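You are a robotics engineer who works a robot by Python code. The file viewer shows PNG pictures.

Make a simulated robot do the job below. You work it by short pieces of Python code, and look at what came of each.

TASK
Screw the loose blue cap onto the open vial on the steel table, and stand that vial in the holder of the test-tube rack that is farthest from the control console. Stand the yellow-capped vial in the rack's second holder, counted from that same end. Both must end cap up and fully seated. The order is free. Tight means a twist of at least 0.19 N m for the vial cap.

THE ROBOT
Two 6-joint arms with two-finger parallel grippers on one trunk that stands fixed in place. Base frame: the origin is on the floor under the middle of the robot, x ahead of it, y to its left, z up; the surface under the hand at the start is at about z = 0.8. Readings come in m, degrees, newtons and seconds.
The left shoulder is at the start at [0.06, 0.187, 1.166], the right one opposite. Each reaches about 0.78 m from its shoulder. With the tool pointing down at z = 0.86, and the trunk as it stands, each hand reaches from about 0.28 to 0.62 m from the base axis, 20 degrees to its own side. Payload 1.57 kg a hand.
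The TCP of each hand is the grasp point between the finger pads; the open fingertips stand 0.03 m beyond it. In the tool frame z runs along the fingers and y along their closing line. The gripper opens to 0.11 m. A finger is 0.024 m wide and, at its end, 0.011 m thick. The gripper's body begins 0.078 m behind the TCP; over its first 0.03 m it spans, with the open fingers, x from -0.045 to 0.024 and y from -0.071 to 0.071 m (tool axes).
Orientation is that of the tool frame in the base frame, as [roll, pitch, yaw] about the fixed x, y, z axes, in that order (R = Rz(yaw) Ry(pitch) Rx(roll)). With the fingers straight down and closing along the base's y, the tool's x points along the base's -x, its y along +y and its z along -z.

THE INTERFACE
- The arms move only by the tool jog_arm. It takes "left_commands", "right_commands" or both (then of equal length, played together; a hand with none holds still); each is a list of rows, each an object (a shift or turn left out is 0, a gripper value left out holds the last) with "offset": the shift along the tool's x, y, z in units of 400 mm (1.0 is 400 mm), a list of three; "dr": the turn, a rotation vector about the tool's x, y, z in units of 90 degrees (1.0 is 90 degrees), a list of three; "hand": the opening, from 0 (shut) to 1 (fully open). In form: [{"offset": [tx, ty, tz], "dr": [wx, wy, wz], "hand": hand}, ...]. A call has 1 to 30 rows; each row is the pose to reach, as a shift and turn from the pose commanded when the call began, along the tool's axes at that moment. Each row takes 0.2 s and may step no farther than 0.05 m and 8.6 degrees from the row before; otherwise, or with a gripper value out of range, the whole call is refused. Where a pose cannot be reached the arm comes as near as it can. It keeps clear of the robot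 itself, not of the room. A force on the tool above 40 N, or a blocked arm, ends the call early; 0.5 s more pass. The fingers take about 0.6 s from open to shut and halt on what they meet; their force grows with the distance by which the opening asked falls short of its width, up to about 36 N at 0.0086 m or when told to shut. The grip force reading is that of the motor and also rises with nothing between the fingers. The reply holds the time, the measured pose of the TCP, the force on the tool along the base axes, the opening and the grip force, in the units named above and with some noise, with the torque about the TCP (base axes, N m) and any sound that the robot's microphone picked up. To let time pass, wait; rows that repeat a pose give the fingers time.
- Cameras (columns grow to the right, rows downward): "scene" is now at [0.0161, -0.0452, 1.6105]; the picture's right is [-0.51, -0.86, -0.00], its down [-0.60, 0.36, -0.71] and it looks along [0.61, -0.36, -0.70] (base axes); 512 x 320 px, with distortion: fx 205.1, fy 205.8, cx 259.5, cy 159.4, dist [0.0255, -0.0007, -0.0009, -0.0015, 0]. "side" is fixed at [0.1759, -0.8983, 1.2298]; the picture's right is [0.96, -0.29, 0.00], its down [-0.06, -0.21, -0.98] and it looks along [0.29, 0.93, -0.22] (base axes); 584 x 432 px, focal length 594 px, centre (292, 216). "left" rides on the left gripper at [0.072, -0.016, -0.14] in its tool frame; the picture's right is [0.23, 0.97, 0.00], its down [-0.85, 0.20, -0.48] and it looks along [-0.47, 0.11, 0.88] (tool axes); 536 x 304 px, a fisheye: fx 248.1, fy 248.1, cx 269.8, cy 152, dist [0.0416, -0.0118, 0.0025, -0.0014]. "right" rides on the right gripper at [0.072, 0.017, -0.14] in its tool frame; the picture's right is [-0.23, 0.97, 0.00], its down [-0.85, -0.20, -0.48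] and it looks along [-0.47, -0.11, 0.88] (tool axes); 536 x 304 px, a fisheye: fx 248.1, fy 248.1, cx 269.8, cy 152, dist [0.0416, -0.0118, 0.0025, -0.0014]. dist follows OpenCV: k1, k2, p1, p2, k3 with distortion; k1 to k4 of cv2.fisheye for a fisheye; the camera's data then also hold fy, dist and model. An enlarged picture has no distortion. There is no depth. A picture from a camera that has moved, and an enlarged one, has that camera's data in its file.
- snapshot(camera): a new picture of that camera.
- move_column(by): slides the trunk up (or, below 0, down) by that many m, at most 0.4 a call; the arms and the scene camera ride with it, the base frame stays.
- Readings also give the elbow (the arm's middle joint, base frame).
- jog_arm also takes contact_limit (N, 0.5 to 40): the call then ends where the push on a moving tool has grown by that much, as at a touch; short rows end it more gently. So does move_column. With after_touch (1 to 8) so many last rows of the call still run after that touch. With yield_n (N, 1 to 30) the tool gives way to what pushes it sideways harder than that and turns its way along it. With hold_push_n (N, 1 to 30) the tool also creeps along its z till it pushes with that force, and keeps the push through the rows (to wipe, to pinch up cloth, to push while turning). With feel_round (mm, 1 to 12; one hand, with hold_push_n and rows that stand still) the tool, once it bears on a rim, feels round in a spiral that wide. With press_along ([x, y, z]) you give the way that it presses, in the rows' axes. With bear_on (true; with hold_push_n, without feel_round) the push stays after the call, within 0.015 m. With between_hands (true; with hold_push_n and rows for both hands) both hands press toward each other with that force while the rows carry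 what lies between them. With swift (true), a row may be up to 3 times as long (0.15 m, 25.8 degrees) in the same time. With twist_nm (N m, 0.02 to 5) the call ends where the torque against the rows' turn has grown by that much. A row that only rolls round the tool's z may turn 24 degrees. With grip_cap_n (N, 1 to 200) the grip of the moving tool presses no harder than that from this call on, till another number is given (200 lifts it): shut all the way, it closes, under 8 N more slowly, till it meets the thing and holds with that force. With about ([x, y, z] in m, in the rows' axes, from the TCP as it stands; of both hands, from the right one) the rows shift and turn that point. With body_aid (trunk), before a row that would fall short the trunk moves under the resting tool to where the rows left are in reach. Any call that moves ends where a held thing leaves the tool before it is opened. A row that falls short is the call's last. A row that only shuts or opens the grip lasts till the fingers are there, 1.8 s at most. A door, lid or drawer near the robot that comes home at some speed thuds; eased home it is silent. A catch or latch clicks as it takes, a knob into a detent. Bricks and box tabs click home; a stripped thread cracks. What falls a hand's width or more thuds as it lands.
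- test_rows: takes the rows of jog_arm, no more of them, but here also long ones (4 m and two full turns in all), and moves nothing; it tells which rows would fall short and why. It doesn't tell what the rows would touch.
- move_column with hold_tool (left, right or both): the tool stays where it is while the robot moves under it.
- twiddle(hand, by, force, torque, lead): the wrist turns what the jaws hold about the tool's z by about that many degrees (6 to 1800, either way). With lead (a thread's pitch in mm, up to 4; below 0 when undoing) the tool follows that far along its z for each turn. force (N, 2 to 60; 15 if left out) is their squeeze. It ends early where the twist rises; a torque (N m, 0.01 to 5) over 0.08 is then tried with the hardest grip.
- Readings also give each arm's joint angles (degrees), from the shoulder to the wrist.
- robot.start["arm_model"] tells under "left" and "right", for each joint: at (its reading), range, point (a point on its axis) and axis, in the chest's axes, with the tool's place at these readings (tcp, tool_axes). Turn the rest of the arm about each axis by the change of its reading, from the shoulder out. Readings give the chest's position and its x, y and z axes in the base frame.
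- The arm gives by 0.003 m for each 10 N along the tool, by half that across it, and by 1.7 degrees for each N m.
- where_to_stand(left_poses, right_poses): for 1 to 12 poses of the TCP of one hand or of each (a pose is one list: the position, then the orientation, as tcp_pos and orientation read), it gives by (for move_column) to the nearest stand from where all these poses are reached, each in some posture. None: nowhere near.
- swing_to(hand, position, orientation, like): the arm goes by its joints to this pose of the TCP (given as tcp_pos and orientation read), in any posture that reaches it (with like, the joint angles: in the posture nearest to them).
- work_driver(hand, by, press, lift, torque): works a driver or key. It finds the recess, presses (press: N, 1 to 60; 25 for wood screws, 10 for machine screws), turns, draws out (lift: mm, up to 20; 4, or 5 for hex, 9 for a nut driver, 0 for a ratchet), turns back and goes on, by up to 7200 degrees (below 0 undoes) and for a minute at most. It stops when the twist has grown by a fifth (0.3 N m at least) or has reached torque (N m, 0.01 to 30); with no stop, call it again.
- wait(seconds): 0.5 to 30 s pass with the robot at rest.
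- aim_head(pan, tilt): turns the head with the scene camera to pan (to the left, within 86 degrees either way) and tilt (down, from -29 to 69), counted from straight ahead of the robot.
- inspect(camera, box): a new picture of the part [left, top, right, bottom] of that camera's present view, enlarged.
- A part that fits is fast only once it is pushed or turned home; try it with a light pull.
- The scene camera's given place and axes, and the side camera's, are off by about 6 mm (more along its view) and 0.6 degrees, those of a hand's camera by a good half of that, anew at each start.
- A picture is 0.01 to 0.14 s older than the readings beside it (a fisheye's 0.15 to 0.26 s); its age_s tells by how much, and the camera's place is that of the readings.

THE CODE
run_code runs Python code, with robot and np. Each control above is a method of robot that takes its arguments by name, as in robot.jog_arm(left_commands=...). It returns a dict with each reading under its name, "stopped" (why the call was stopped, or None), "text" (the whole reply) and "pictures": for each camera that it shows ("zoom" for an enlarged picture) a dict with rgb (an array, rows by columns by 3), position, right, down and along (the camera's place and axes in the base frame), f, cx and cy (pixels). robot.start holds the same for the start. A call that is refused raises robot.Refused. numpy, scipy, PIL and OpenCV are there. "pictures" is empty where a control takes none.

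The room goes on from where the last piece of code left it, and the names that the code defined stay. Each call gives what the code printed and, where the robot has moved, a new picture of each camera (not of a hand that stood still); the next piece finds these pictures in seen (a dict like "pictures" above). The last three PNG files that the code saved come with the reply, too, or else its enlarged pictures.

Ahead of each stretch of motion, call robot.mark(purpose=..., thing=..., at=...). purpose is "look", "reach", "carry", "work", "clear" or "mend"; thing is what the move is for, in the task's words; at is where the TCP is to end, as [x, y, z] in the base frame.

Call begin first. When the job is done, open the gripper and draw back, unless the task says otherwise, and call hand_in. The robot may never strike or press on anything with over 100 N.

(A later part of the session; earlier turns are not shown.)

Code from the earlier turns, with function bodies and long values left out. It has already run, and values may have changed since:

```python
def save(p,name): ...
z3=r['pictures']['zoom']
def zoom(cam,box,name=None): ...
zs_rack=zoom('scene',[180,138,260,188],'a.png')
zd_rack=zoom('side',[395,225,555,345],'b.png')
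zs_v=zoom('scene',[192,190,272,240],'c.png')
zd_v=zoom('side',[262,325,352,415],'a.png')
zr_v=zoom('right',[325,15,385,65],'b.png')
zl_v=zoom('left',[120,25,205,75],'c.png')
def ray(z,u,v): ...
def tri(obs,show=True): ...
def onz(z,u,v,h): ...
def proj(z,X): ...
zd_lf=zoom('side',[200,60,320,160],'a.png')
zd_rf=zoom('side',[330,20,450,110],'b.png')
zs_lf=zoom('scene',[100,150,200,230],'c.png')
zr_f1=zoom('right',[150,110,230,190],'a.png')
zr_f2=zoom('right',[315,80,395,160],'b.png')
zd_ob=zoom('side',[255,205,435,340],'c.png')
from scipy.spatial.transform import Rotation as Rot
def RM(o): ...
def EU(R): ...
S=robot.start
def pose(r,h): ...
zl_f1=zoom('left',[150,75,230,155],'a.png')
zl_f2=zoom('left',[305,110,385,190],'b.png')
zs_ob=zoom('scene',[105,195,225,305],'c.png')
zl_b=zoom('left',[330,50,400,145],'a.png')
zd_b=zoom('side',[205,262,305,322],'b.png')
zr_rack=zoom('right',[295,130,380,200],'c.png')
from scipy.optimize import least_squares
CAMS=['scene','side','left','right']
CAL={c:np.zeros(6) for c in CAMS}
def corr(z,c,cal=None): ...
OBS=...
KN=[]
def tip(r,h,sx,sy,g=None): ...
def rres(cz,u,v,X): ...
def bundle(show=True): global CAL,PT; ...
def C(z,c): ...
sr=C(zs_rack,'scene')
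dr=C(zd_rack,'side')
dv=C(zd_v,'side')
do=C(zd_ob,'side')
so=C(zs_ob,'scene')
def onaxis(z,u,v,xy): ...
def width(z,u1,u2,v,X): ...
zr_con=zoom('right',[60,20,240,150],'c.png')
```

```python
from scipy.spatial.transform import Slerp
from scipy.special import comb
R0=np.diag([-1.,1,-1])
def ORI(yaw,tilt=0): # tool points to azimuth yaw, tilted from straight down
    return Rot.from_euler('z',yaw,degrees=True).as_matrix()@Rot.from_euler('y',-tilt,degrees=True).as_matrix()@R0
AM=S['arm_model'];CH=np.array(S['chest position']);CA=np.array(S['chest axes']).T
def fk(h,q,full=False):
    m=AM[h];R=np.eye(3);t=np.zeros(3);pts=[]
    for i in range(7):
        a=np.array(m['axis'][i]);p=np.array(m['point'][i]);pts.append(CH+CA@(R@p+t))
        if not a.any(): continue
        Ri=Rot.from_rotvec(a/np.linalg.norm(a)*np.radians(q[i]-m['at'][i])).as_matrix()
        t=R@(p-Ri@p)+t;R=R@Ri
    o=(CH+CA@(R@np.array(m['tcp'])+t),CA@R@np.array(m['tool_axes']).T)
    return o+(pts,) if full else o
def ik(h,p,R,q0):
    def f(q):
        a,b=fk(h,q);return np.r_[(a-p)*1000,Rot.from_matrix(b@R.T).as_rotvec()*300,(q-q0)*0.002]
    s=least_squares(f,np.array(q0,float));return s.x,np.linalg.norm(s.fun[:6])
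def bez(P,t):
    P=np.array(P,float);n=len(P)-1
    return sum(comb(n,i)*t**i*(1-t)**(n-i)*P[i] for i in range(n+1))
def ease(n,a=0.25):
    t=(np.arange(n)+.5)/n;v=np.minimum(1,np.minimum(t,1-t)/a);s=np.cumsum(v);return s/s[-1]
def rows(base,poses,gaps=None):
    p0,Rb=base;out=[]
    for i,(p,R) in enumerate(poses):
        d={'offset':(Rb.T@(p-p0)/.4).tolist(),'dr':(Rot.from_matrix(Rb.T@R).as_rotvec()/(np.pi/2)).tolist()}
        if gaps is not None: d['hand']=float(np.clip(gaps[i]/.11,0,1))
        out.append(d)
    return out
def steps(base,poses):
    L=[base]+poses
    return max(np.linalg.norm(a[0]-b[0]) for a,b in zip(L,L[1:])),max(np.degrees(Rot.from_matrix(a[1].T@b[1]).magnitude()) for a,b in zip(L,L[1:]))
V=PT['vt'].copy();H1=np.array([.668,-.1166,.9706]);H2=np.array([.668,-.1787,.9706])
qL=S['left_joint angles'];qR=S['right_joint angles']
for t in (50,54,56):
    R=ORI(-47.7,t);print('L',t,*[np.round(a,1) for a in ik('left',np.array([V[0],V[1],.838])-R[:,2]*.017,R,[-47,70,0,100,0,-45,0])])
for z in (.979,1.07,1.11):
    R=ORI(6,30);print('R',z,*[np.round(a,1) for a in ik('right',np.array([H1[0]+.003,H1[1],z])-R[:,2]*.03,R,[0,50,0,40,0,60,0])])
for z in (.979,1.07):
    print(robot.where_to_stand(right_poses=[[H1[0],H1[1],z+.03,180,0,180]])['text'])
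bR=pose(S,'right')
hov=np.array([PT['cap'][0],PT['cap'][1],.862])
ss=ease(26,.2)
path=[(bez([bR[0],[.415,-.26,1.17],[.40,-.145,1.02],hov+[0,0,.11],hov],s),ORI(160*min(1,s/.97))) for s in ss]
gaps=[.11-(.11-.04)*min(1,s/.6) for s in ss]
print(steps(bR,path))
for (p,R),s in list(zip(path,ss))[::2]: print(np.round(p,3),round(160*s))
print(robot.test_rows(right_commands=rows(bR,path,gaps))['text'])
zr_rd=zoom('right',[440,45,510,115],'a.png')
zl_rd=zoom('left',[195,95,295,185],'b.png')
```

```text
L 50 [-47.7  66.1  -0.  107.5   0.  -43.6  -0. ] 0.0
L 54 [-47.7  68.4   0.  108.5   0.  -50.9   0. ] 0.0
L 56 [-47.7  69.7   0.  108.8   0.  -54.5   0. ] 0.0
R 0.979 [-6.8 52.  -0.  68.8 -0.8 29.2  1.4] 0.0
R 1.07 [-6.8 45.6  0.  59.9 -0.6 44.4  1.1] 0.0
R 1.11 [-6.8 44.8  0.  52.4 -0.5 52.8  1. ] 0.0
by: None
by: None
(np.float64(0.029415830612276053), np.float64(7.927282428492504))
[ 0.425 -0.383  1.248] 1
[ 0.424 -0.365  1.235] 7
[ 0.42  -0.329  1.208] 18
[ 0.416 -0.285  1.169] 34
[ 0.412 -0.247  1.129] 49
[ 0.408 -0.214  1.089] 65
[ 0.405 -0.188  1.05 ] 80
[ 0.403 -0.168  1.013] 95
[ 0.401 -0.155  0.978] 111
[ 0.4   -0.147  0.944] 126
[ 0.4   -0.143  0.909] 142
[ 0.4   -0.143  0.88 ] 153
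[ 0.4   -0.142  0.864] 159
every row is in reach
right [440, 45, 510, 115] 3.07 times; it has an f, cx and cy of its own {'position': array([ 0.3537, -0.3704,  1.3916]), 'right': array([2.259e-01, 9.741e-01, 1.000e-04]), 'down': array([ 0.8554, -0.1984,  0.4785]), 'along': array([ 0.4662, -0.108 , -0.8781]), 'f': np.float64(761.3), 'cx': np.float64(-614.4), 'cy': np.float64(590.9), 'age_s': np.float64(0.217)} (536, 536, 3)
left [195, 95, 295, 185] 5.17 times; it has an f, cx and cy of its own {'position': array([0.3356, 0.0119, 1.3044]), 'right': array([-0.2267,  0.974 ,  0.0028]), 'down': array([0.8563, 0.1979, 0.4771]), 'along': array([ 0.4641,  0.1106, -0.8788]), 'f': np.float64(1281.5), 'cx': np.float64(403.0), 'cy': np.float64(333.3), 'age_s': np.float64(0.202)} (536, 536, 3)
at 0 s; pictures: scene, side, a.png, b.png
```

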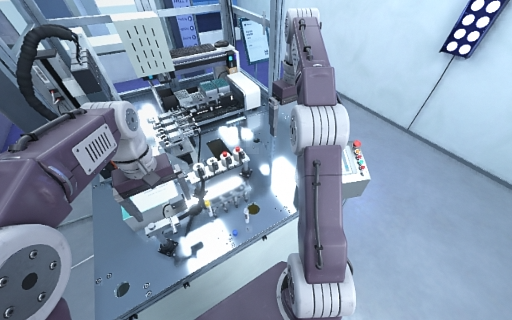

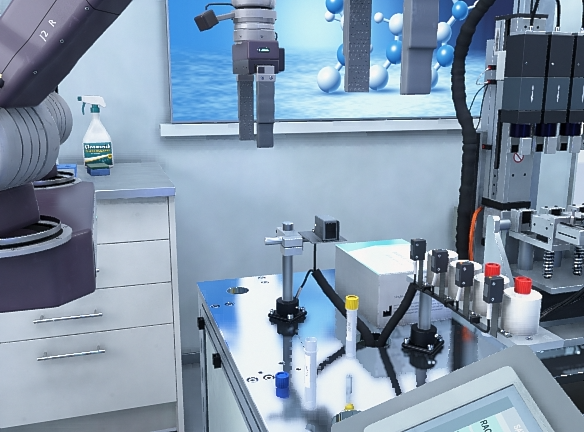

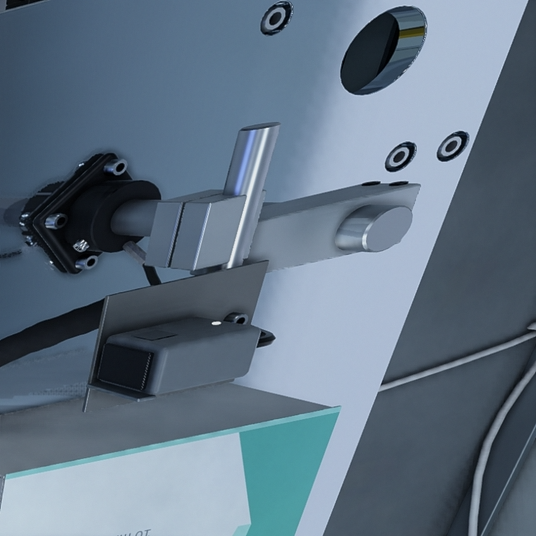

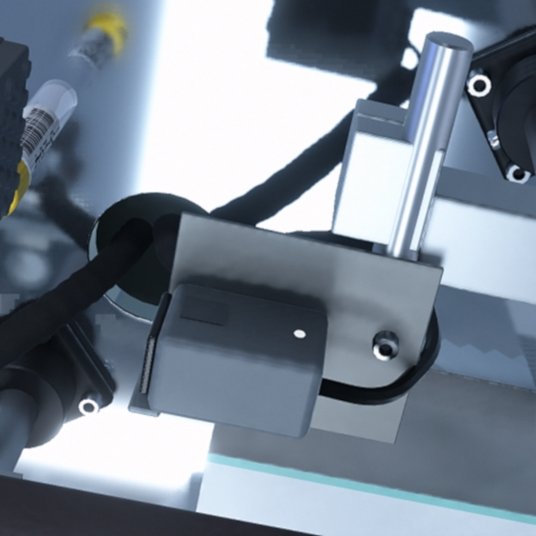

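```python
print('plate');tri([(C(zr_rd,'right'),107,296),(C(zl_rd,'left'),182,213),(do,191,124)]);tri([(C(zr_rd,'right'),84,412),(C(zl_rd,'left'),129,411),(do,273,54)]);tri([(C(zr_rd,'right'),268,260),(C(zl_rd,'left'),443,268),(do,140,87)])
def brief(r,hs=('left','right')):
    print('t',r['time'],'stopped:',r['stopped'],'chest',r.get('chest position'))
    for h in hs:
        if h+'_tcp_pos' in r: print(h,r[h+'_tcp_pos'],r[h+'_orientation'],'F',r[h+'_ft_force'],'T',r[h+'_wrist_torque'],'gap',r[h+'_finger_gap'],r[h+'_gripper_force'],'q',r[h+'_joint angles'])
robot.mark(purpose='reach',thing='loose blue cap',at=[hov[0],hov[1],.836])
r=robot.jog_arm(right_commands=rows(bR,path,gaps));print(r['text']);r_hov=r
cR=path[-1]
print(cR[0],EU(cR[1]))
zd1=zoom('side',[250,335,330,405],'a.png')
zr1=zoom('right',[215,70,325,180],'b.png')
```

```text
plate
[ 0.4886 -0.0182  0.9736] [array([-0.6,  0.2,  0. ]), array([-0.4,  0.1, -0.2]), array([ 1. , -0.3,  0.2])]
[ 0.536  -0.0269  1.0023] [array([ 3.2, -9.4, -6.5]), array([1.3, 6. , 0.3]), array([-4.5,  3.4,  6.2])]
[0.4872 0.0569 0.9747] [array([ 0.4, -0.3, -0.2]), array([-0.2,  0.2, -0. ]), array([-0.2,  0.1,  0.2])]
time: 6.3
left_tcp_pos: [0.4069, 0.029, 1.1626]
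left_orientation: [179.9, -0.1, -180.0]
left_ft_force: [0.0, 0.1, 0.4]
left_wrist_torque: [0.02, -0.03, 0.01]
left_finger_gap: 0.11
left_gripper_force: 0.2
left_joint angles: [-24.9, 19.6, 0.0, 81.9, 0.0, 78.6, 24.8]
left_elbow: [0.1752, 0.1321, 1.4249]
right_tcp_pos: [0.399, -0.1427, 0.862]
right_orientation: [179.8, 0.2, -20.0]
right_ft_force: [-0.3, 0.2, -0.2]
right_wrist_torque: [-0.04, 0.0, 0.01]
right_finger_gap: 0.0401
right_gripper_force: 0.0
right_joint angles: [-7.6, 47.3, 0.0, 114.9, -0.7, 17.9, -151.8]
right_elbow: [0.2915, -0.1586, 1.3347]
right joints allow a turn about the tool's z of: [320.0, -20.0]
trunk travel left (down, up): [-0.694, 0.296]
chest position: [0.0013, 0.0003, 1.1656]
chest axes: [[1.0, 0.0, -0.0013], [0.0, 1.0, 0.0003], [0.0013, -0.0003, 1.0]]
head pan, tilt: [-30.5, 44.5]
[ 0.39976632 -0.14249481  0.862     ] [180.   0. -20.]
side [250, 335, 330, 405] 6.17 times; it has an f, cx and cy of its own {'position': array([ 0.1759, -0.8983,  1.2298]), 'right': array([ 0.9556, -0.2947,  0.    ]), 'down': array([-0.0634, -0.2056, -0.9766]), 'along': array([ 0.2878,  0.9332, -0.2151]), 'f': np.float64(3662.5), 'cx': np.float64(304.3), 'cy': np.float64(-734.4), 'age_s': np.float64(0.041)} (432, 584, 3)
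right [215, 70, 325, 180] 4.64 times; it has an f, cx and cy of its own {'position': array([ 0.4617, -0.1821,  1.0037]), 'right': array([-0.5453, -0.8383,  0.0012]), 'down': array([-0.7351,  0.4789,  0.48  ]), 'along': array([-0.4029,  0.2608, -0.8773]), 'f': np.float64(1151.9), 'cx': np.float64(266.7), 'cy': np.float64(401.5), 'age_s': np.float64(0.237)} (536, 536, 3)
at 6 s; pictures: scene, right, side, a.png, b.png
```

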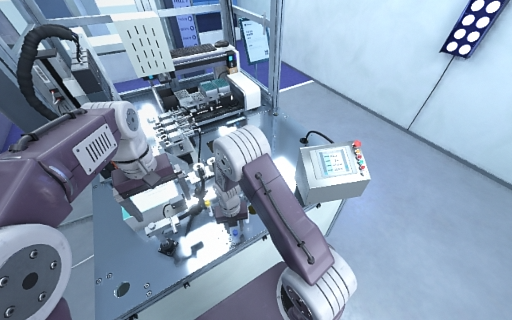

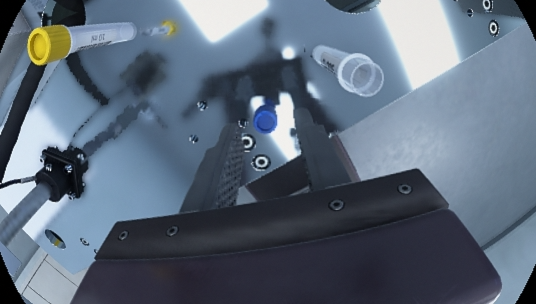

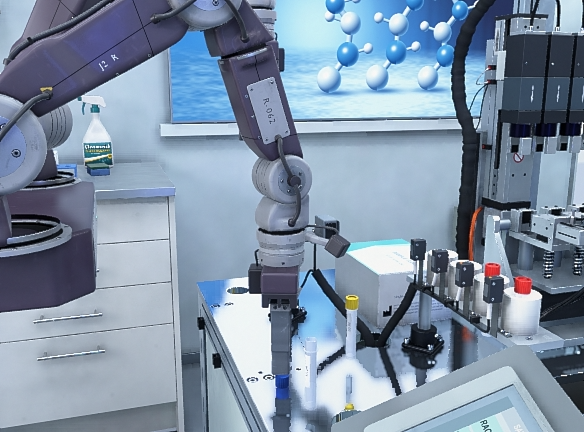

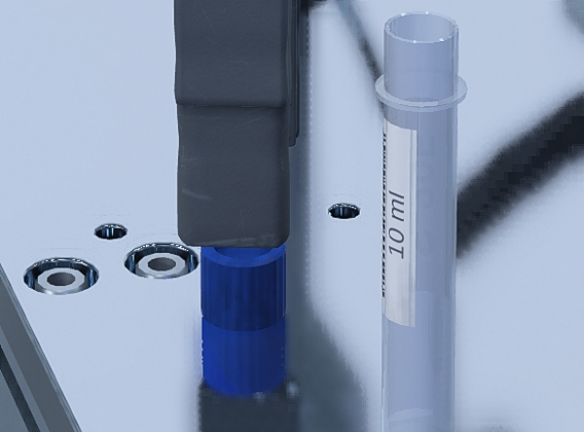

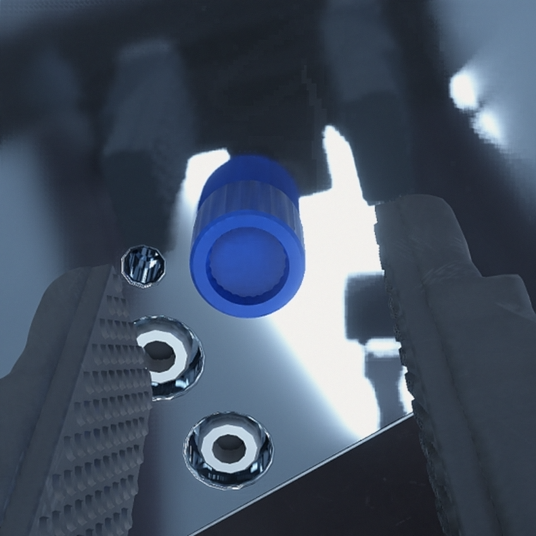

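```python
zr2=zoom('right',[305,35,395,110],'a.png')
zr3=zoom('right',[20,10,140,75],'b.png')
zd2=zoom('side',[262,355,302,395],'c.png')
for zz,c in ((zd1,'side'),(zd2,'side'),(zr1,'right')):
    cz=C(zz,c);print([(sx,sy,np.round(proj(cz,tip(r_hov,'right',sx,sy)),0).tolist()) for sy in(1,-1) for sx in (1,-1)],'cap',proj(cz,PT['cap']),'b2',proj(cz,PT['b2']))
print(proj(C(zr2,'right'),PT['vt']),proj(C(zr3,'right'),PT['yel']))
for i in range(4): print(robot.snapshot(camera='right')['pictures']['right']['position'],robot.snapshot(camera='left')['pictures']['left']['position'])
```

```text
right [305, 35, 395, 110] 4.85 times; it has an f, cx and cy of its own {'position': array([ 0.4617, -0.1821,  1.0037]), 'right': array([-0.5453, -0.8383,  0.0012]), 'down': array([-0.7351,  0.4789,  0.48  ]), 'along': array([-0.4029,  0.2608, -0.8773]), 'f': np.float64(1202.9), 'cx': np.float64(-173.6), 'cy': np.float64(702.8), 'age_s': np.float64(0.237)} (536, 536, 3)
right [20, 10, 140, 75] 1.80 times; it has an f, cx and cy of its own {'position': array([ 0.4617, -0.1821,  1.0037]), 'right': array([-0.5453, -0.8383,  0.0012]), 'down': array([-0.7351,  0.4789,  0.48  ]), 'along': array([-0.4029,  0.2608, -0.8773]), 'f': np.float64(445.9), 'cx': np.float64(798.3), 'cy': np.float64(572.6), 'age_s': np.float64(0.237)} (536, 536, 3)
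side [262, 355, 302, 395] 10.80 times; it has an f, cx and cy of its own {'position': array([ 0.1759, -0.8983,  1.2298]), 'right': array([ 0.9556, -0.2947,  0.    ]), 'down': array([-0.0634, -0.2056, -0.9766]), 'along': array([ 0.2878,  0.9332, -0.2151]), 'f': np.float64(6409.3), 'cx': np.float64(400.0), 'cy': np.float64(-1501.2), 'age_s': np.float64(0.041)} (432, 584, 3)
[(1, 1, [287.0, 235.0]), (-1, 1, [181.0, 232.0]), (1, -1, [295.0, 155.0]), (-1, -1, [194.0, 152.0])] cap [242.78297233 244.16719194] b2 [ 62.46906328 279.10057838]
[(1, 1, [369.0, 196.0]), (-1, 1, [184.0, 191.0]), (1, -1, [384.0, 55.0]), (-1, -1, [207.0, 51.0])] cap [292.34646131 211.27254697] b2 [-23.19918709 272.40525789]
[(1, 1, [366.0, 208.0]), (-1, 1, [393.0, 348.0]), (1, -1, [110.0, 264.0]), (-1, -1, [152.0, 398.0])] cap [250.25735916 271.52385958] b2 [228.70943843 453.72278649]
[352.21046597 325.42539266] [157.56916576 283.44276471]
[ 0.4617 -0.1821  1.0037] [0.3366 0.0114 1.3034]
[ 0.4617 -0.1821  1.0037] [0.3366 0.0114 1.3034]
[ 0.4617 -0.1821  1.0037] [0.3366 0.0114 1.3034]
[ 0.4617 -0.1821  1.0037] [0.3366 0.0114 1.3034]
at 6 s; pictures: a.png, b.png, c.png
```

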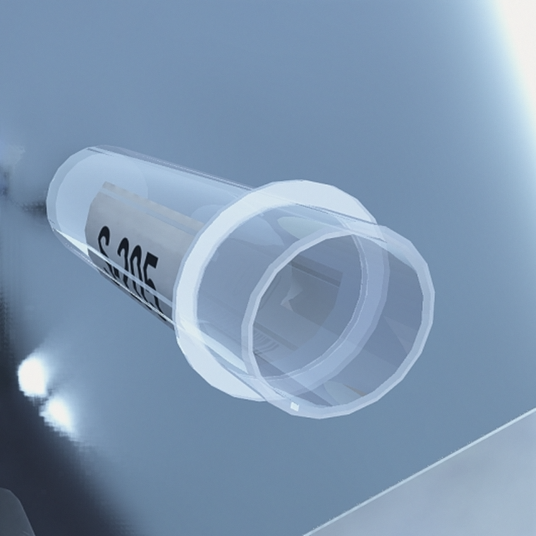

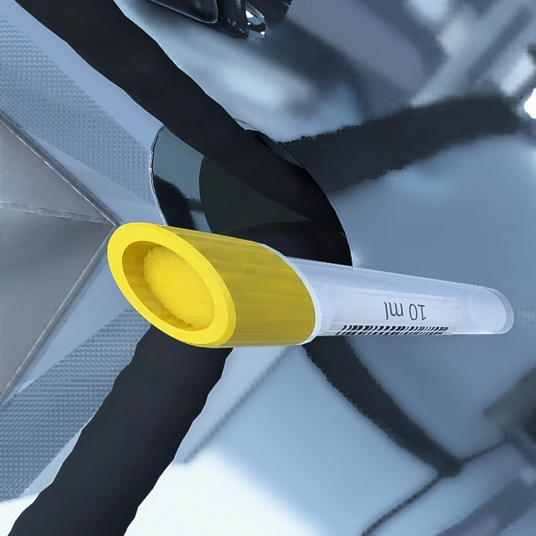

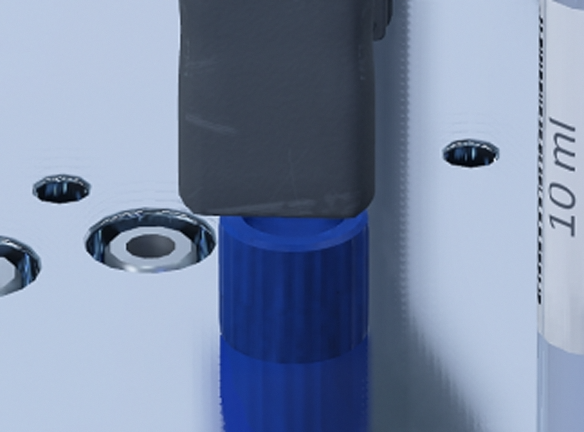

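```python
OBS['cap']+=[('right',zr1,247.5,264)]
OBS['b2']+=[('right',zr1,229,449)]
OBS['b1']+=[('right',zr1,158,357)]
OBS['vt']+=[('right',zr2,339,320)]
OBS['yel']+=[('right',zr3,171.5,285)]
FO=[]  # finger observations: cam, zoom, reading, hand, sx, sy, u, v
for c,z,rd,h,L in [('side',zd_lf,S,'left',[(1,1,208,347),(-1,1,267,346),(1,-1,277,378)]),('side',zd_rf,S,'right',[(1,1,90,347),(-1,1,192,347),(1,-1,339,358)]),
  ('right',zr_f1,S,'right',[(1,-1,305,164),(-1,-1,371,322)]),('right',zr_f2,S,'right',[(1,1,157,167),(-1,1,168,340)]),
  ('left',zl_f1,S,'left',[(1,-1,349,182),(-1,-1,332,360)]),('left',zl_f2,S,'left',[(1,1,246,150),(-1,1,181,308)]),
  ('right',zr1,r_hov,'right',[(1,-1,113,265),(1,1,378,204)]),('side',zd2,r_hov,'right',[(0,1,280,190)])]:
    for sx,sy,u,v in L: FO.append((c,z,rd,h,sx,sy,u,v))
READ={'left':[S],'right':[S,r_hov]}
CAMT={'left':np.array([.072,-.016,-.14]),'right':np.array([.072,.017,-.14])}
def rkey(z,c):
    if c not in READ: return None
    d=[np.linalg.norm(pose(r,c)[0]+pose(r,c)[1]@CAMT[c]-z['position']) for r in READ[c]]
    assert min(d)<.002,(c,d)
    return (c,int(np.argmin(d)))
GEO=np.zeros(3)
def bundle(show=None):
    global CAL,PT,NU,GEO
    names=list(OBS);keys=[(h,i) for h in READ for i in range(len(READ[h]))]
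    x0=np.concatenate([CAL[c] for c in CAMS]+[tri([(corr(z,c),u,v) for c,z,u,v in OBS[n]],False) for n in names]+[np.zeros(6*len(keys)),GEO])
    o=24+3*len(names)
    K={id(z):rkey(z,c) for n in names for c,z,u,v in OBS[n]};K.update({id(a[1]):rkey(a[1],a[0]) for a in FO})
    PO={k:pose(READ[k[0]][k[1]],k[0]) for k in keys}
    FK=[(a[3],[id(q) for q in READ[a[3]]].index(id(a[2]))) for a in FO]
    def un(x): return {c:x[6*i:6*i+6] for i,c in enumerate(CAMS)},{n:x[24+3*i:27+3*i] for i,n in enumerate(names)},{k:x[o+6*i:o+6*i+6] for i,k in enumerate(keys)},x[-3:]
    def f(x,rep=False):
        cal,P,nu,g=un(x);r=[];cache={};NR={k:Rot.from_rotvec(nu[k][3:]).as_matrix() for k in keys};out={}
        def cz(z,c):
            if id(z) not in cache:
                q=corr(z,c,cal);k=K[id(z)]
                if k:
                    q['position']=PO[k][0]+nu[k][:3]+NR[k]@(q['position']-PO[k][0])
                    for a in('right','down','along'): q[a]=NR[k]@q[a]
                cache[id(z)]=q
            return cache[id(z)]
        for c in CAMS:
            r+=list(cal[c]/((1 if c in('scene','side') else .6)*np.array([.005,.005,.008,.008,.008,.008])))
        for k in keys: r+=list(nu[k]/np.array([.0007]*3+[.002]*3))
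        r+=list(g/.0007)
        for n in names:
            for c,z,u,v in OBS[n]:
                e=rres(cz(z,c),u,v,P[n]);dist=np.linalg.norm(P[n]-z['position']);r+=list(e/(0.0002+0.0003*dist));out.setdefault(n,[]).append(np.round(e*1000,1).tolist())
        for (c,z,rd,h,sx,sy,u,v),k in zip(FO,FK):
            X=PO[k][0]+nu[k][:3]+NR[k]@PO[k][1]@np.array([sx*(.012+g[0]),sy*(rd[h+'_finger_gap']/2+g[1]),.03+g[2]])
            e=rres(cz(z,c),u,v,X);r+=list(e/(.0003 if c==h else .0005));out.setdefault('F',[]).append(np.round(e*1000,1).tolist())
        return out if rep else np.array(r)
    s=least_squares(f,x0,loss='soft_l1',f_scale=2,x_scale=0.001,max_nfev=15)
    CAL,PT,NU,GEO=un(s.x);out=f(s.x,True)
    sd=np.sqrt(np.diag(np.linalg.inv(s.jac.T@s.jac)))
    for c in CAMS: print(c,np.round(CAL[c][:3]*1000,1),np.round(np.degrees(CAL[c][3:]),2))
    for k in keys: print(k,np.round(NU[k][:3]*1000,1),np.round(np.degrees(NU[k][3:]),2))
    print('geo',np.round(GEO*1000,2),out['F'])
    for i,n in enumerate(names):
        if show is None or n in show: print(n,np.round(PT[n],4),np.round(sd[24+3*i:27+3*i]*1000,1),out[n])
bundle(['cap','vt','yel','b1','b2','h2','red3','red4'])
p,R=pose(r_hov,'right');nu=NU[('right',1)];pt=p+nu[:3];Rt=Rot.from_rotvec(nu[3:]).as_matrix()@R
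print('true tcp',pt,'cap in tool',Rt.T@(PT['cap']-pt))
```

```text
Traceback (most recent call last):
  File "code14", line 58, in <module>
    bundle(['cap','vt','yel','b1','b2','h2','red3','red4'])
    ~~~~~~^^^^^^^^^^^^^^^^^^^^^^^^^^^^^^^^^^^^^^^^^^^^^^^^^
  File "code14", line 25, in bundle
    K={id(z):rkey(z,c) for n in names for c,z,u,v in OBS[n]};K.update({id(a[1]):rkey(a[1],a[0]) for a in FO})
             ~~~~^^^^^
  File "code14", line 17, in rkey
    assert min(d)<.002,(c,d)
           ^^^^^^^^^^^
AssertionError: ('right', [np.float64(0.0026861807279172367), np.float64(0.4457232371527852)])
at 6 s; pictures: none, as the robot has not moved
```

```python
lp=robot.snapshot(camera='left')['pictures']['left']
for rd,h,z in [(S,'right',zr_v),(r_hov,'right',zr1),(S,'left',zl_v),(r_hov,'left',lp),(S,'right',S['pictures']['right'])]:
    p,R=pose(rd,h);Rc=np.array([z['right'],z['down'],z['along']]).T
    print(h,np.round(R.T@(z['position']-p),4),np.round(EU(R.T@Rc),2),'fk',np.round(fk(h,rd[h+'_joint angles'])[0],4),p)
print(seen['scene']['position'],S['pictures']['scene']['position'],seen['scene']['along'],S['pictures']['scene']['along'])
print(r_hov['pictures'].keys())
```

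```text
right [ 0.0721  0.0155 -0.1422] [-28.73  -0.17 103.06] fk [ 0.424  -0.3853  1.2506] [ 0.4256 -0.3854  1.2492]
right [ 0.0719  0.0161 -0.1419] [-28.53  -0.17 103.04] fk [ 0.398  -0.1435  0.8631] [ 0.399  -0.1427  0.862 ]
left [ 0.0704 -0.0147 -0.1404] [-2.857e+01  4.000e-02  7.690e+01] fk [0.4052 0.0276 1.1641] [0.4058 0.0268 1.1639]
left [ 0.0705 -0.0174 -0.1407] [-2.861e+01 -5.000e-02  7.686e+01] fk [0.4045 0.0271 1.1634] [0.4069 0.029  1.1626]
right [ 0.0721  0.0155 -0.1422] [-28.73  -0.17 103.06] fk [ 0.424  -0.3853  1.2506] [ 0.4256 -0.3854  1.2492]
[ 0.0161 -0.044   1.6106] [ 0.0161 -0.0452  1.6105] [ 0.6142 -0.3614 -0.7015] [ 0.6142 -0.361  -0.7018]
dict_keys([])
at 6 s; pictures: none, as the robot has not moved
```

```python
CAMT={'left':np.array([.0705,-.016,-.1406]),'right':np.array([.072,.0158,-.142])}
CAMR={'left':RM([-28.6,0,76.88]),'right':RM([-28.62,-.17,103.05])}
def fuse(rd,h,z):
    p,R=pose(rd,h);Rc=Rot.from_matrix(np.array([z['right'],z['down'],z['along']]).T).as_matrix()@CAMR[h].T
    Rm=Rot.from_matrix([R,Rc]).mean().as_matrix();pm=(p+z['position']-Rm@CAMT[h])/2
    return {h+'_tcp_pos':pm,h+'_orientation':EU(Rm),h+'_finger_gap':rd[h+'_finger_gap']}
def recam(z,rd,h):
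    p,R=pose(rd,h);Rc=R@CAMR[h];z['position']=p+R@CAMT[h];z['right'],z['down'],z['along']=Rc.T.copy();return z
SL=fuse(S,'left',zl_v);SR=fuse(S,'right',zr_v);R1=fuse(r_hov,'right',zr1)
for z in (zl_v,zl_f1,zl_f2,zl_b,zl_rd): recam(z,SL,'left')
for z in (z3,zr_v,zr_f1,zr_f2,zr_rack,zr_rd,zr_con): recam(z,SR,'right')
for z in (zr1,zr2,zr3): recam(z,R1,'right')
FO=[(c,z,(R1 if rd is r_hov else SL if h=='left' else SR),h,sx,sy,u,v) for c,z,rd,h,sx,sy,u,v in FO]
READ={'left':[SL],'right':[SR,R1]}
bundle(['cap','vt','yel','b1','b2','h2','red3','red4'])
def truepose(h,i):
    p,R=pose(READ[h][i],h);nu=NU[(h,i)];return p+nu[:3],Rot.from_rotvec(nu[3:]).as_matrix()@R
pt,Rt=truepose('right',1)
print('true tcp',pt,EU(Rt),'cmd',cR[0],'cap in tool',Rt.T@(PT['cap']-pt))
print('start',truepose('right',0)[0],S['right_tcp_pos'],truepose('left',0)[0])
```

```text
scene [-6.9  1.4 -1.4] [-0.54 -0.1   0.69]
side [0.1 0.  3. ] [-0.26  0.33 -0.03]
left [-1.1 -1.1 -1.9] [-0.23  0.07 -0.3 ]
right [ 1.5 -0.8  3.4] [0.35 0.33 0.1 ]
('left', 0) [ 0.3 -0.1  0.1] [ 0.   -0.05  0.03]
('right', 0) [-0.  -0.1  0. ] [-0.02  0.02  0.04]
('right', 1) [-0.3  0.1 -0.1] [-0.01 -0.02  0.01]
geo [-0.3   0.72 -0.08] [[-0.1, 0.1], [-0.3, -0.1], [0.4, -0.2], [-0.1, -0.1], [-0.1, -0.1], [0.1, 0.1], [0.0, -0.2], [0.1, 0.0], [-0.0, 0.0], [0.6, 0.2], [0.0, 0.2], [0.0, -0.4], [0.1, -0.0], [-0.1, 0.0], [-0.1, -0.4], [-0.5, 0.1], [-0.4, 0.1]]
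cap [ 0.3999 -0.1414  0.817 ] [0.6 0.6 1.1] [[-0.0, 0.2], [-0.1, 0.2], [-0.2, 0.5], [-0.1, 0.5], [0.1, 0.3]]
vt [ 0.4202 -0.2081  0.8984] [0.6 0.6 1. ] [[0.3, 0.1], [0.1, -0.1], [0.1, -0.1], [-0.0, -0.2], [0.0, 0.0]]
b1 [ 0.3881 -0.1126  0.7998] [0.6 0.6 1.1] [[0.2, -0.2], [0.2, -0.2], [-0.1, 0.1], [0.2, 0.3], [0.0, -0.1]]
b2 [ 0.3632 -0.1123  0.7994] [0.6 0.6 1.1] [[-0.1, -0.1], [0.2, 0.1], [-0.0, -0.2], [0.4, 0.0], [-0.1, -0.1]]
h2 [ 0.4379 -0.1014  0.8005] [0.7 0.8 1.2] [[0.0, -0.2], [-0.2, -0.1], [-0.2, 0.0]]
red3 [ 0.6686 -0.2409  0.988 ] [0.9 0.7 1.1] [[-0.1, -0.0], [-0.2, 0.0], [-0.1, 0.1]]
red4 [ 0.6689 -0.3035  0.9879] [0.9 0.7 1.1] [[-0.2, -0.6], [0.0, 0.1], [0.0, -0.3]]
yel [ 0.529  -0.0899  0.9016] [0.8 1.  1.1] [[1.7, -0.2], [0.0, 0.7], [1.9, 0.5], [0.0, 0.1]]
true tcp [ 0.39865422 -0.14272143  0.8618044 ] [ 1.79783721e+02  1.32702559e-01 -1.99910577e+01] cmd [ 0.39976632 -0.14249481  0.862     ] cap in tool [ 0.00078667 -0.00182154  0.04479436]
start [ 0.42558893 -0.38568494  1.24937558] [0.4256, -0.3854, 1.2492] [0.40606709 0.02735928 1.16388191]
at 6 s; pictures: none, as the robot has not moved
```

```python
cR=(pt,Rt)
g=np.array([PT['cap'][0],PT['cap'][1],.8345])
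ss=ease(5,.3)
path=[(bez([cR[0],g+[0,0,.02],g+[0,0,.01],g],s),ORI(160)) for s in ss]
path+=[path[-1]];gaps=[.04,.038,.034,.031,.03,0]
robot.mark(purpose='reach',thing='loose blue cap',at=g.tolist())
r=robot.jog_arm(right_commands=rows(cR,path,gaps),grip_cap_n=13);brief(r);cR=path[-1];r_cap=r
zd3=zoom('side',[262,360,302,400],'a.png')
zr4=zoom('right',[225,90,315,180],'b.png')
```

```text
t 8.7 stopped: None chest [0.0014, 0.0002, 1.1656]
left [0.4071, 0.0289, 1.1626] [179.9, -0.1, -180.0] F [-0.5, -0.4, 0.5] T [0.0, 0.02, 0.03] gap 0.11 0.1 q [-24.9, 19.6, 0.0, 81.9, 0.0, 78.6, 24.8]
right [0.4015, -0.1424, 0.8355] [180.0, -0.4, -19.9] F [-0.3, 0.8, 0.4] T [-0.01, 0.03, 0.0] gap 0.0192 11.6 q [-7.8, 52.3, 0.0, 113.3, -1.1, 14.0, -151.2]
side [262, 360, 302, 400] 10.80 times; it has an f, cx and cy of its own {'position': array([ 0.1759, -0.8983,  1.2298]), 'right': array([ 0.9556, -0.2947,  0.    ]), 'down': array([-0.0634, -0.2056, -0.9766]), 'along': array([ 0.2878,  0.9332, -0.2151]), 'f': np.float64(6409.3), 'cx': np.float64(400.0), 'cy': np.float64(-1555.2), 'age_s': np.float64(0.069)} (432, 584, 3)
right [225, 90, 315, 180] 5.79 times; it has an f, cx and cy of its own {'position': array([ 0.4621, -0.183 ,  0.9774]), 'right': array([-0.5449, -0.8385, -0.0009]), 'down': array([-0.7396,  0.4802,  0.4715]), 'along': array([-0.3949,  0.2576, -0.8819]), 'f': np.float64(1435.9), 'cx': np.float64(266.4), 'cy': np.float64(370.2), 'age_s': np.float64(0.232)} (536, 536, 3)
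at 9 s; pictures: scene, right, side, a.png, b.png
```

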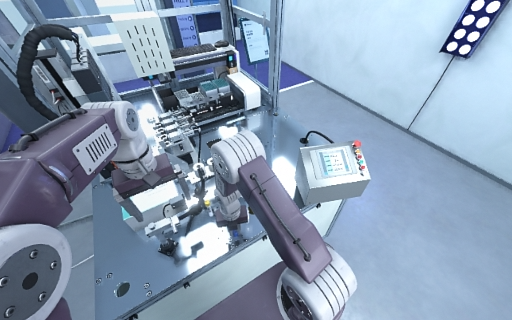

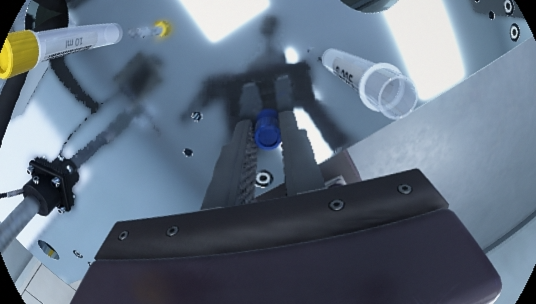

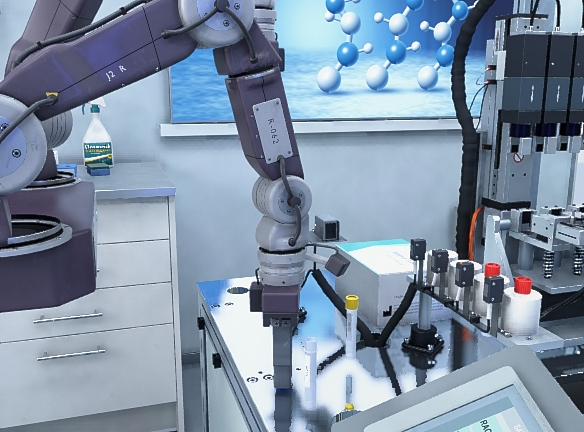

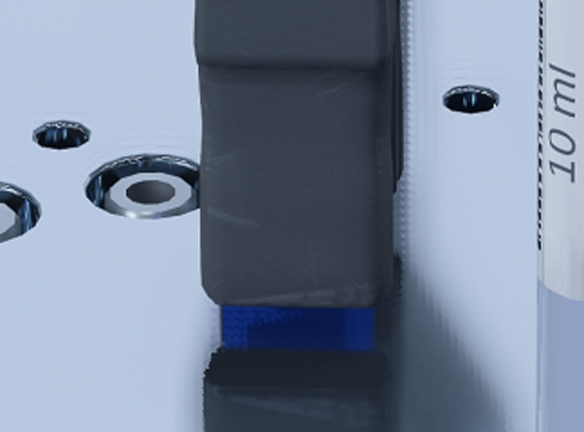

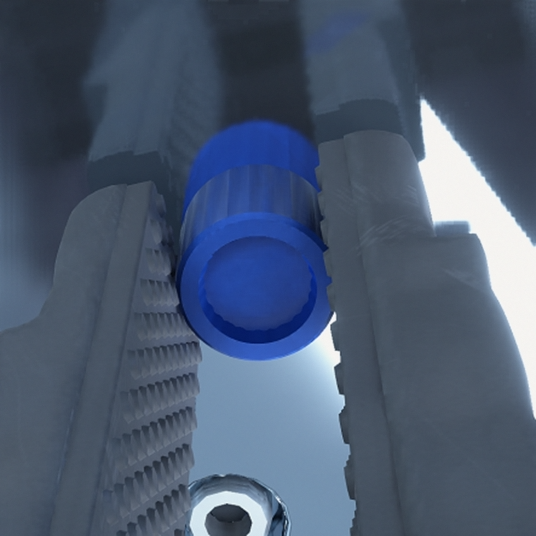

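```python
from scipy.spatial import cKDTree
def toolcam(z,h):
    q=dict(z);q['position']=CAMT[h];q['right'],q['down'],q['along']=CAMR[h].T.copy();return corr(q,h)
for zt in (.017,.018): print('cap in tool',onz(toolcam(zr4,'right'),257,285,zt))
def boxp(lo,hi,d=.004):
    ax=[np.linspace(a,b,max(2,int(abs(b-a)/d)+1)) for a,b in zip(lo,hi)]
    G=np.stack(np.meshgrid(*ax,indexing='ij'),-1);m=np.ones(G.shape[:3],bool);m[1:-1,1:-1,1:-1]=False
    return G[m]
def cylp(a,b,r,d=.006):
    a=np.array(a,float);b=np.array(b,float);w=(b-a);L=np.linalg.norm(w);w=w/L;u=np.cross(w,[.3,.5,.81]);u/=np.linalg.norm(u);v=np.cross(w,u)
    th=np.linspace(0,2*np.pi,int(2*np.pi*r/d)+2)
    return np.concatenate([a+w*t+r*(np.outer(np.cos(th),u)+np.outer(np.sin(th),v)) for t in np.linspace(0,L,int(L/d)+2)])
def handp(h,p,R,gap,q=None):
    P=[boxp([-.045,-.071,-.125],[.024,.071,-.078]),cylp([0,0,-.125],[0,0,-.21],.037),cylp([0,0,-.21],[0,0,-.28],.05),boxp(CAMT[h]+[-.035,-.022,-.035],CAMT[h]+[.03,.022,.012])]
    for s in(1,-1):
        P+=[boxp([-.012,s*gap/2,-.005],[.012,s*(gap/2+.011),.03],.002),boxp([-.014,s*gap/2,-.078],[.014,s*(gap/2+.02),-.005],.003)]
    P=np.concatenate(P)@R.T+p
    if q is not None:
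        J=fk(h,q,True)[2];P=np.concatenate([P,cylp(J[4],J[5],.045,.01),cylp(J[3],J[4],.06,.01),cylp(J[1],J[3],.06,.01)])
    return P
ENV={'reader':boxp([.485,-.025,.97],[.545,.06,1.005]),'rod':boxp([.42,.02,.94],[.5,.125,.985]),'post':cylp([.482,.1,.8],[.482,.1,.98],.03),
 'box':boxp([.61,-.07,.8],[.76,.21,.91],.008),'yellow':cylp([.529,-.09,.8],[.529,-.09,.902],.01,.003),'vial':cylp([.4202,-.2081,.8],[.4202,-.2081,.8984],.01,.002),
 'sens':np.concatenate([boxp([.613,y-.008,.93],[.64,y+.008,.997],.002) for y in(-.116,-.1785,-.241,-.3035)]),
 'red':np.concatenate([cylp([.669,y,.97],[.669,y,.988],.01,.003) for y in(-.241,-.3035)]),'rackplate':boxp([.6,-.35,.91],[.7,-.07,.935],.006),'console':boxp([.3,-.85,.8],[.52,-.48,1.04],.01)}
ET={k:cKDTree(v) for k,v in ENV.items()}
def envd(P,skip=()):
    d={k:t.query(P,distance_upper_bound=.06)[0].min() for k,t in ET.items() if k not in skip};d['table']=P[:,2].min()-.8
    return {k:int(v*1000) for k,v in d.items() if v<.05}
V=PT['vt'].copy()
AZL=-47.7;RLg=ORI(AZL,53);gL=np.array([V[0],V[1],.838])-RLg[:,2]*.016
preL=gL-RLg[:,2]*.036
cL=truepose('left',0)
hovV=np.array([V[0],V[1],.946])
n=20;ss=ease(n,.25);sr_=list(ease(11,.3))+[1]*9
pathR=[(bez([cR[0],cR[0]+[0,0,.09],cR[0]+[.004,-.012,.135],hovV+[0,0,.02],hovV],s),ORI(160)) for s in sr_]
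pathL=[(bez([cL[0],[.35,-.02,1.08],preL-RLg[:,2]*.11+[0,0,.03],preL],s),ORI(AZL*min(1,s*1.15),50*s)) for s in ss]
gapsL=[.11-.065*min(1,s/.5) for s in ss]
print(steps(cL,pathL),steps(cR,pathR))
qL=np.array(r['left_joint angles']);qR=np.array(r['right_joint angles'])
for i,(a,b,g_) in enumerate(zip(pathL+[(gL,RLg)],pathR+[pathR[-1]],gapsL+[.045])):
    qL,e=ik('left',*a,qL);qR,e2=ik('right',*b,qR)
    A=handp('left',*a,g_,qL);B=handp('right',*b,.02,qR)
    print(i,np.round(a[0],3),np.round(qL),'LR',int(1000*cKDTree(A).query(B)[0].min()),envd(A),envd(B))
A=cKDTree(handp('left',gL,RLg,.016,qL))
print([(y,int(1000*A.query(handp('right',np.array([V[0],V[1],.919]),ORI(y),.028))[0].min())) for y in range(160,-181,-20)])
print(robot.test_rows(left_commands=rows(cL,pathL,gapsL),right_commands=rows(cR,pathR))['text'])
```

```text
cap in tool [0.00056594 0.00016552 0.017     ]
cap in tool [1.15077995e-04 5.71469785e-05 1.80000000e-02]
(np.float64(0.025734966311077977), np.float64(4.9478265493207)) (np.float64(0.030420405027331506), np.float64(0.0))
0 [0.405 0.026 1.162] [-25.  19.   0.  82.  -0.  78.  25.] LR 48 {} {'vial': 22, 'table': 11}
1 [0.402 0.023 1.157] [-26.  18.  -0.  85.  -1.  75.  25.] LR 47 {} {'vial': 27, 'table': 31}
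2 [0.396 0.018 1.148] [-27.  17.  -0.  90.  -1.  71.  25.] LR 40 {} {'vial': 25}
3 [0.39  0.011 1.136] [-30.  15.  -0.  95.  -2.  65.  25.] LR 42 {} {'vial': 26}
4 [0.381 0.    1.12 ] [-32.  13.  -0. 102.  -4.  57.  25.] LR 34 {} {'vial': 19}
5 [ 0.374 -0.012  1.101] [-35.  12.  -0. 109.  -6.  49.  26.] LR 28 {} {'vial': 24}
6 [ 0.367 -0.025  1.081] [-38.  12.  -0. 114.  -9.  40.  28.] LR 37 {} {'vial': 29}
7 [ 0.362 -0.039  1.062] [-41.  13.  -0. 119. -13.  31.  31.] LR 45 {} {'vial': 27}
8 [ 0.358 -0.054  1.042] [-43.  15.  -0. 124. -19.  22.  36.] LR 48 {} {'vial': 23}
9 [ 0.356 -0.068  1.021] [-45.  18.  -0. 127. -34.  14.  50.] LR 50 {} {'vial': 19}
10 [ 0.355 -0.083  1.001] [-47.  22.  -0. 129. -79.   8.  93.] LR 54 {} {'vial': 17}
11 [ 0.356 -0.098  0.98 ] [ -48.   27.   -0.  131. -140.   11.  152.] LR 56 {} {'vial': 17}
12 [ 0.359 -0.113  0.959] [ -49.   32.   -0.  131. -162.   19.  171.] LR 49 {} {'vial': 17}
13 [ 0.363 -0.128  0.939] [ -48.   38.    0.  130. -171.   27.  177.] LR 40 {} {'vial': 17}
14 [ 0.369 -0.143  0.919] [ -48.   45.    0.  128. -178.   34.  180.] LR 34 {'vial': 45} {'vial': 17}
15 [ 0.376 -0.156  0.901] [ -47.   51.    0.  125. -181.   40.  180.] LR 35 {'vial': 33} {'vial': 17}
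16 [ 0.382 -0.165  0.887] [ -47.   55.    0.  122. -180.   44.  180.] LR 35 {'vial': 24} {'vial': 17}
17 [ 0.388 -0.172  0.877] [ -48.   58.   -0.  119. -180.   46.  180.] LR 35 {'vial': 18, 'table': 48} {'vial': 17}
18 [ 0.391 -0.176  0.871] [ -48.   60.   -0.  118. -180.   48.  180.] LR 36 {'vial': 15, 'table': 42} {'vial': 17}
19 [ 0.392 -0.177  0.869] [ -48.   61.   -0.  117. -180.   48.  180.] LR 36 {'vial': 14, 'table': 40} {'vial': 17}
20 [ 0.412 -0.199  0.848] [ -48.   68.   -0.  108. -180.   49.  180.] LR 27 {'vial': 12, 'table': 19} {'vial': 17}
[(160, 13), (140, 17), (120, 16), (100, 12), (80, 10), (60, 11), (40, 11), (20, 11), (0, 10), (-20, 13), (-40, 17), (-60, 16), (-80, 12), (-100, 10), (-120, 11), (-140, 11), (-160, 11), (-180, 10)]
left hand would fall short: row 14, 15, 16, 17, 18, 19, 20 (row 14: joint 4, 6 at its end (1 is at the shoulder); short by 0.015 m and 3.0 degrees; another posture of the arm reaches the last pose; with body_aid the robot looks for a place from which the rows are in reach)
at 9 s; pictures: scene, side
```

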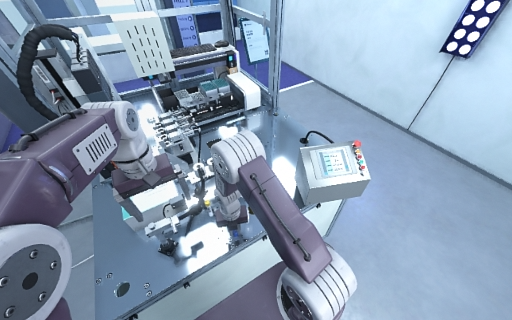

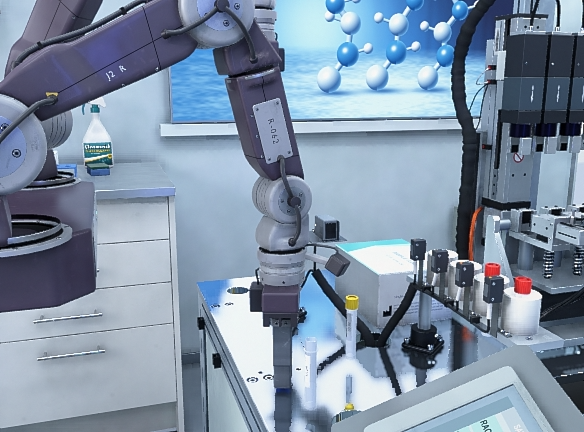

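```python
SHL=np.array([.06,.188])
def inplane(p,tilt,roll): return ORI(np.degrees(np.arctan2(p[1]-SHL[1],p[0]-SHL[0])),tilt)@Rot.from_euler('z',-roll,degrees=True).as_matrix()
PL=[bez([cL[0],[.355,-.01,1.08],preL-RLg[:,2]*.11+[0,0,.03],preL],s) for s in ss]
pathL=[(p,inplane(p,50*s,24.85*max(0,1-s/.8))) for p,s in zip(PL,ss)]
print(steps(cL,pathL))
qL=np.array(r['left_joint angles']);qR=np.array(r['right_joint angles'])
for i,(a,b,g_) in enumerate(zip(pathL+[(gL,RLg)],pathR+[pathR[-1]],gapsL+[.045])):
    qL[4]=0;qL,e=ik('left',*a,qL);qR,e2=ik('right',*b,qR)
    A=handp('left',*a,g_,qL);B=handp('right',*b,.02,qR)
    print(i,np.round(a[0],3),np.round(qL),'LR',int(1000*cKDTree(A).query(B)[0].min()),envd(A))
print(robot.test_rows(left_commands=rows(cL,pathL+[(gL,RLg)]*2,gapsL+[.03,.016]),right_commands=rows(cR,pathR+[pathR[-1],(np.array([V[0],V[1],.919]),ORI(160))]))['text'])
```

```text
(np.float64(0.02600720406934342), np.float64(5.397400102526831))
0 [0.405 0.027 1.162] [-25.  19.   0.  83.   0.  78.  25.] LR 48 {}
1 [0.402 0.024 1.157] [-25.  18.  -0.  85.   0.  75.  24.] LR 48 {}
2 [0.397 0.02  1.148] [-26.  16.   0.  90.   0.  71.  23.] LR 42 {}
3 [0.391 0.013 1.136] [-28.  14.   0.  96.   0.  64.  21.] LR 45 {}
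4 [0.383 0.004 1.12 ] [-30.  13.   0. 103.   0.  56.  20.] LR 37 {}
5 [ 0.376 -0.008  1.101] [-32.  11.   0. 110.   0.  47.  17.] LR 30 {}
6 [ 0.369 -0.021  1.081] [-34.  11.   0. 115.   0.  38.  15.] LR 40 {}
7 [ 0.364 -0.035  1.062] [-36.  12.   0. 121.   0.  29.  13.] LR 48 {}
8 [ 0.36  -0.05   1.042] [-38.  14.   0. 125.   0.  19.  11.] LR 50 {}
9 [ 0.358 -0.065  1.021] [-40.  17.   0. 128.   0.  10.   9.] LR 52 {}
10 [ 0.357 -0.08   1.001] [-42.  21.   0. 130.  31.   0. -24.] LR 55 {}
11 [ 0.357 -0.096  0.98 ] [ -44.   26.    0.  131.  180.    9. -175.] LR 56 {}
12 [ 0.359 -0.112  0.959] [ -45.   32.    0.  131.  180.   19. -177.] LR 49 {}
13 [ 0.363 -0.127  0.939] [ -46.   38.    0.  130.  180.   27. -179.] LR 39 {}
14 [ 0.369 -0.142  0.919] [ -47.   45.    0.  128.  180.   34. -180.] LR 33 {'vial': 46}
15 [ 0.376 -0.155  0.901] [ -47.   51.    0.  125.  180.   40. -180.] LR 35 {'vial': 33}
16 [ 0.382 -0.165  0.887] [ -48.   55.    0.  122.  180.   44. -180.] LR 35 {'vial': 24}
17 [ 0.388 -0.172  0.877] [ -48.   58.    0.  119.  180.   46. -180.] LR 35 {'vial': 18, 'table': 48}
18 [ 0.391 -0.176  0.871] [ -48.   60.    0.  118.  180.   48. -180.] LR 36 {'vial': 15, 'table': 42}
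19 [ 0.392 -0.177  0.869] [ -48.   61.   -0.  117.  180.   48. -180.] LR 36 {'vial': 14, 'table': 40}
20 [ 0.412 -0.199  0.848] [ -48.   68.   -0.  108.  180.   49. -180.] LR 27 {'vial': 12, 'table': 19}
every row is in reach
at 9 s; pictures: scene, side
```

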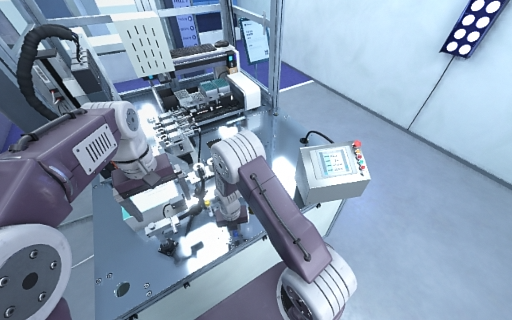

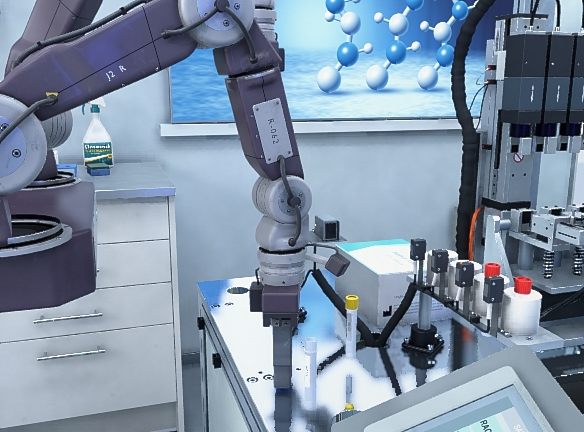

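```python
robot.mark(purpose='carry',thing='blue cap to the open vial',at=hovV.tolist())
r=robot.jog_arm(left_commands=rows(cL,pathL,gapsL),right_commands=rows(cR,pathR));brief(r);r_pre=r
cL=pathL[-1];cR=pathR[-1];print(cL[0],EU(cL[1]),cR[0])
zd4=zoom('side',[270,310,350,410],'a.png')
zl4=zoom('left',[200,40,350,190],'b.png')
zr5=zoom('right',[215,60,325,170],'c.png')
```

```text
t 13.8 stopped: None chest [0.0013, -0.0017, 1.1662]
left [0.392, -0.1765, 0.869] [180.0, 50.2, 132.4] F [-0.6, -1.1, 0.3] T [0.02, 0.01, 0.03] gap 0.0453 0.1 q [-47.8, 60.8, 0.0, 118.0, 0.2, -49.1, -0.1]
right [0.4199, -0.2086, 0.9466] [-179.8, -0.6, -19.9] F [-0.6, -0.7, -0.1] T [0.0, 0.01, -0.02] gap 0.0194 11.3 q [3.3, 34.7, 0.0, 111.7, 0.0, 33.0, -163.4]
[ 0.39220842 -0.1774103   0.86929438] [180.          50.         132.27516846] [ 0.42015799 -0.20812648  0.946     ]
side [270, 310, 350, 410] 4.32 times; it has an f, cx and cy of its own {'position': array([ 0.1759, -0.8983,  1.2298]), 'right': array([ 0.9556, -0.2947,  0.    ]), 'down': array([-0.0634, -0.2056, -0.9766]), 'along': array([ 0.2878,  0.9332, -0.2151]), 'f': np.float64(2563.7), 'cx': np.float64(214.2), 'cy': np.float64(-406.1), 'age_s': np.float64(0.039)} (432, 584, 3)
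left [200, 40, 350, 190] 3.26 times; it has an f, cx and cy of its own {'position': array([ 0.2747, -0.0736,  0.9049]), 'right': array([ 0.6233,  0.7623, -0.1741]), 'down': array([2.687e-01, 3.000e-04, 9.632e-01]), 'along': array([ 0.7344, -0.6471, -0.2047]), 'f': np.float64(808.4), 'cx': np.float64(248.0), 'cy': np.float64(404.3), 'age_s': np.float64(0.186)} (536, 536, 3)
right [215, 60, 325, 170] 4.60 times; it has an f, cx and cy of its own {'position': array([ 0.4812, -0.2502,  1.0895]), 'right': array([-0.545 , -0.8384, -0.0056]), 'down': array([-0.7401,  0.4778,  0.4733]), 'along': array([-0.3942,  0.2621, -0.8809]), 'f': np.float64(1142.0), 'cx': np.float64(266.7), 'cy': np.float64(449.7), 'age_s': np.float64(0.234)} (536, 536, 3)
at 14 s; pictures: scene, right, left, side, a.png, b.png, c.png
```

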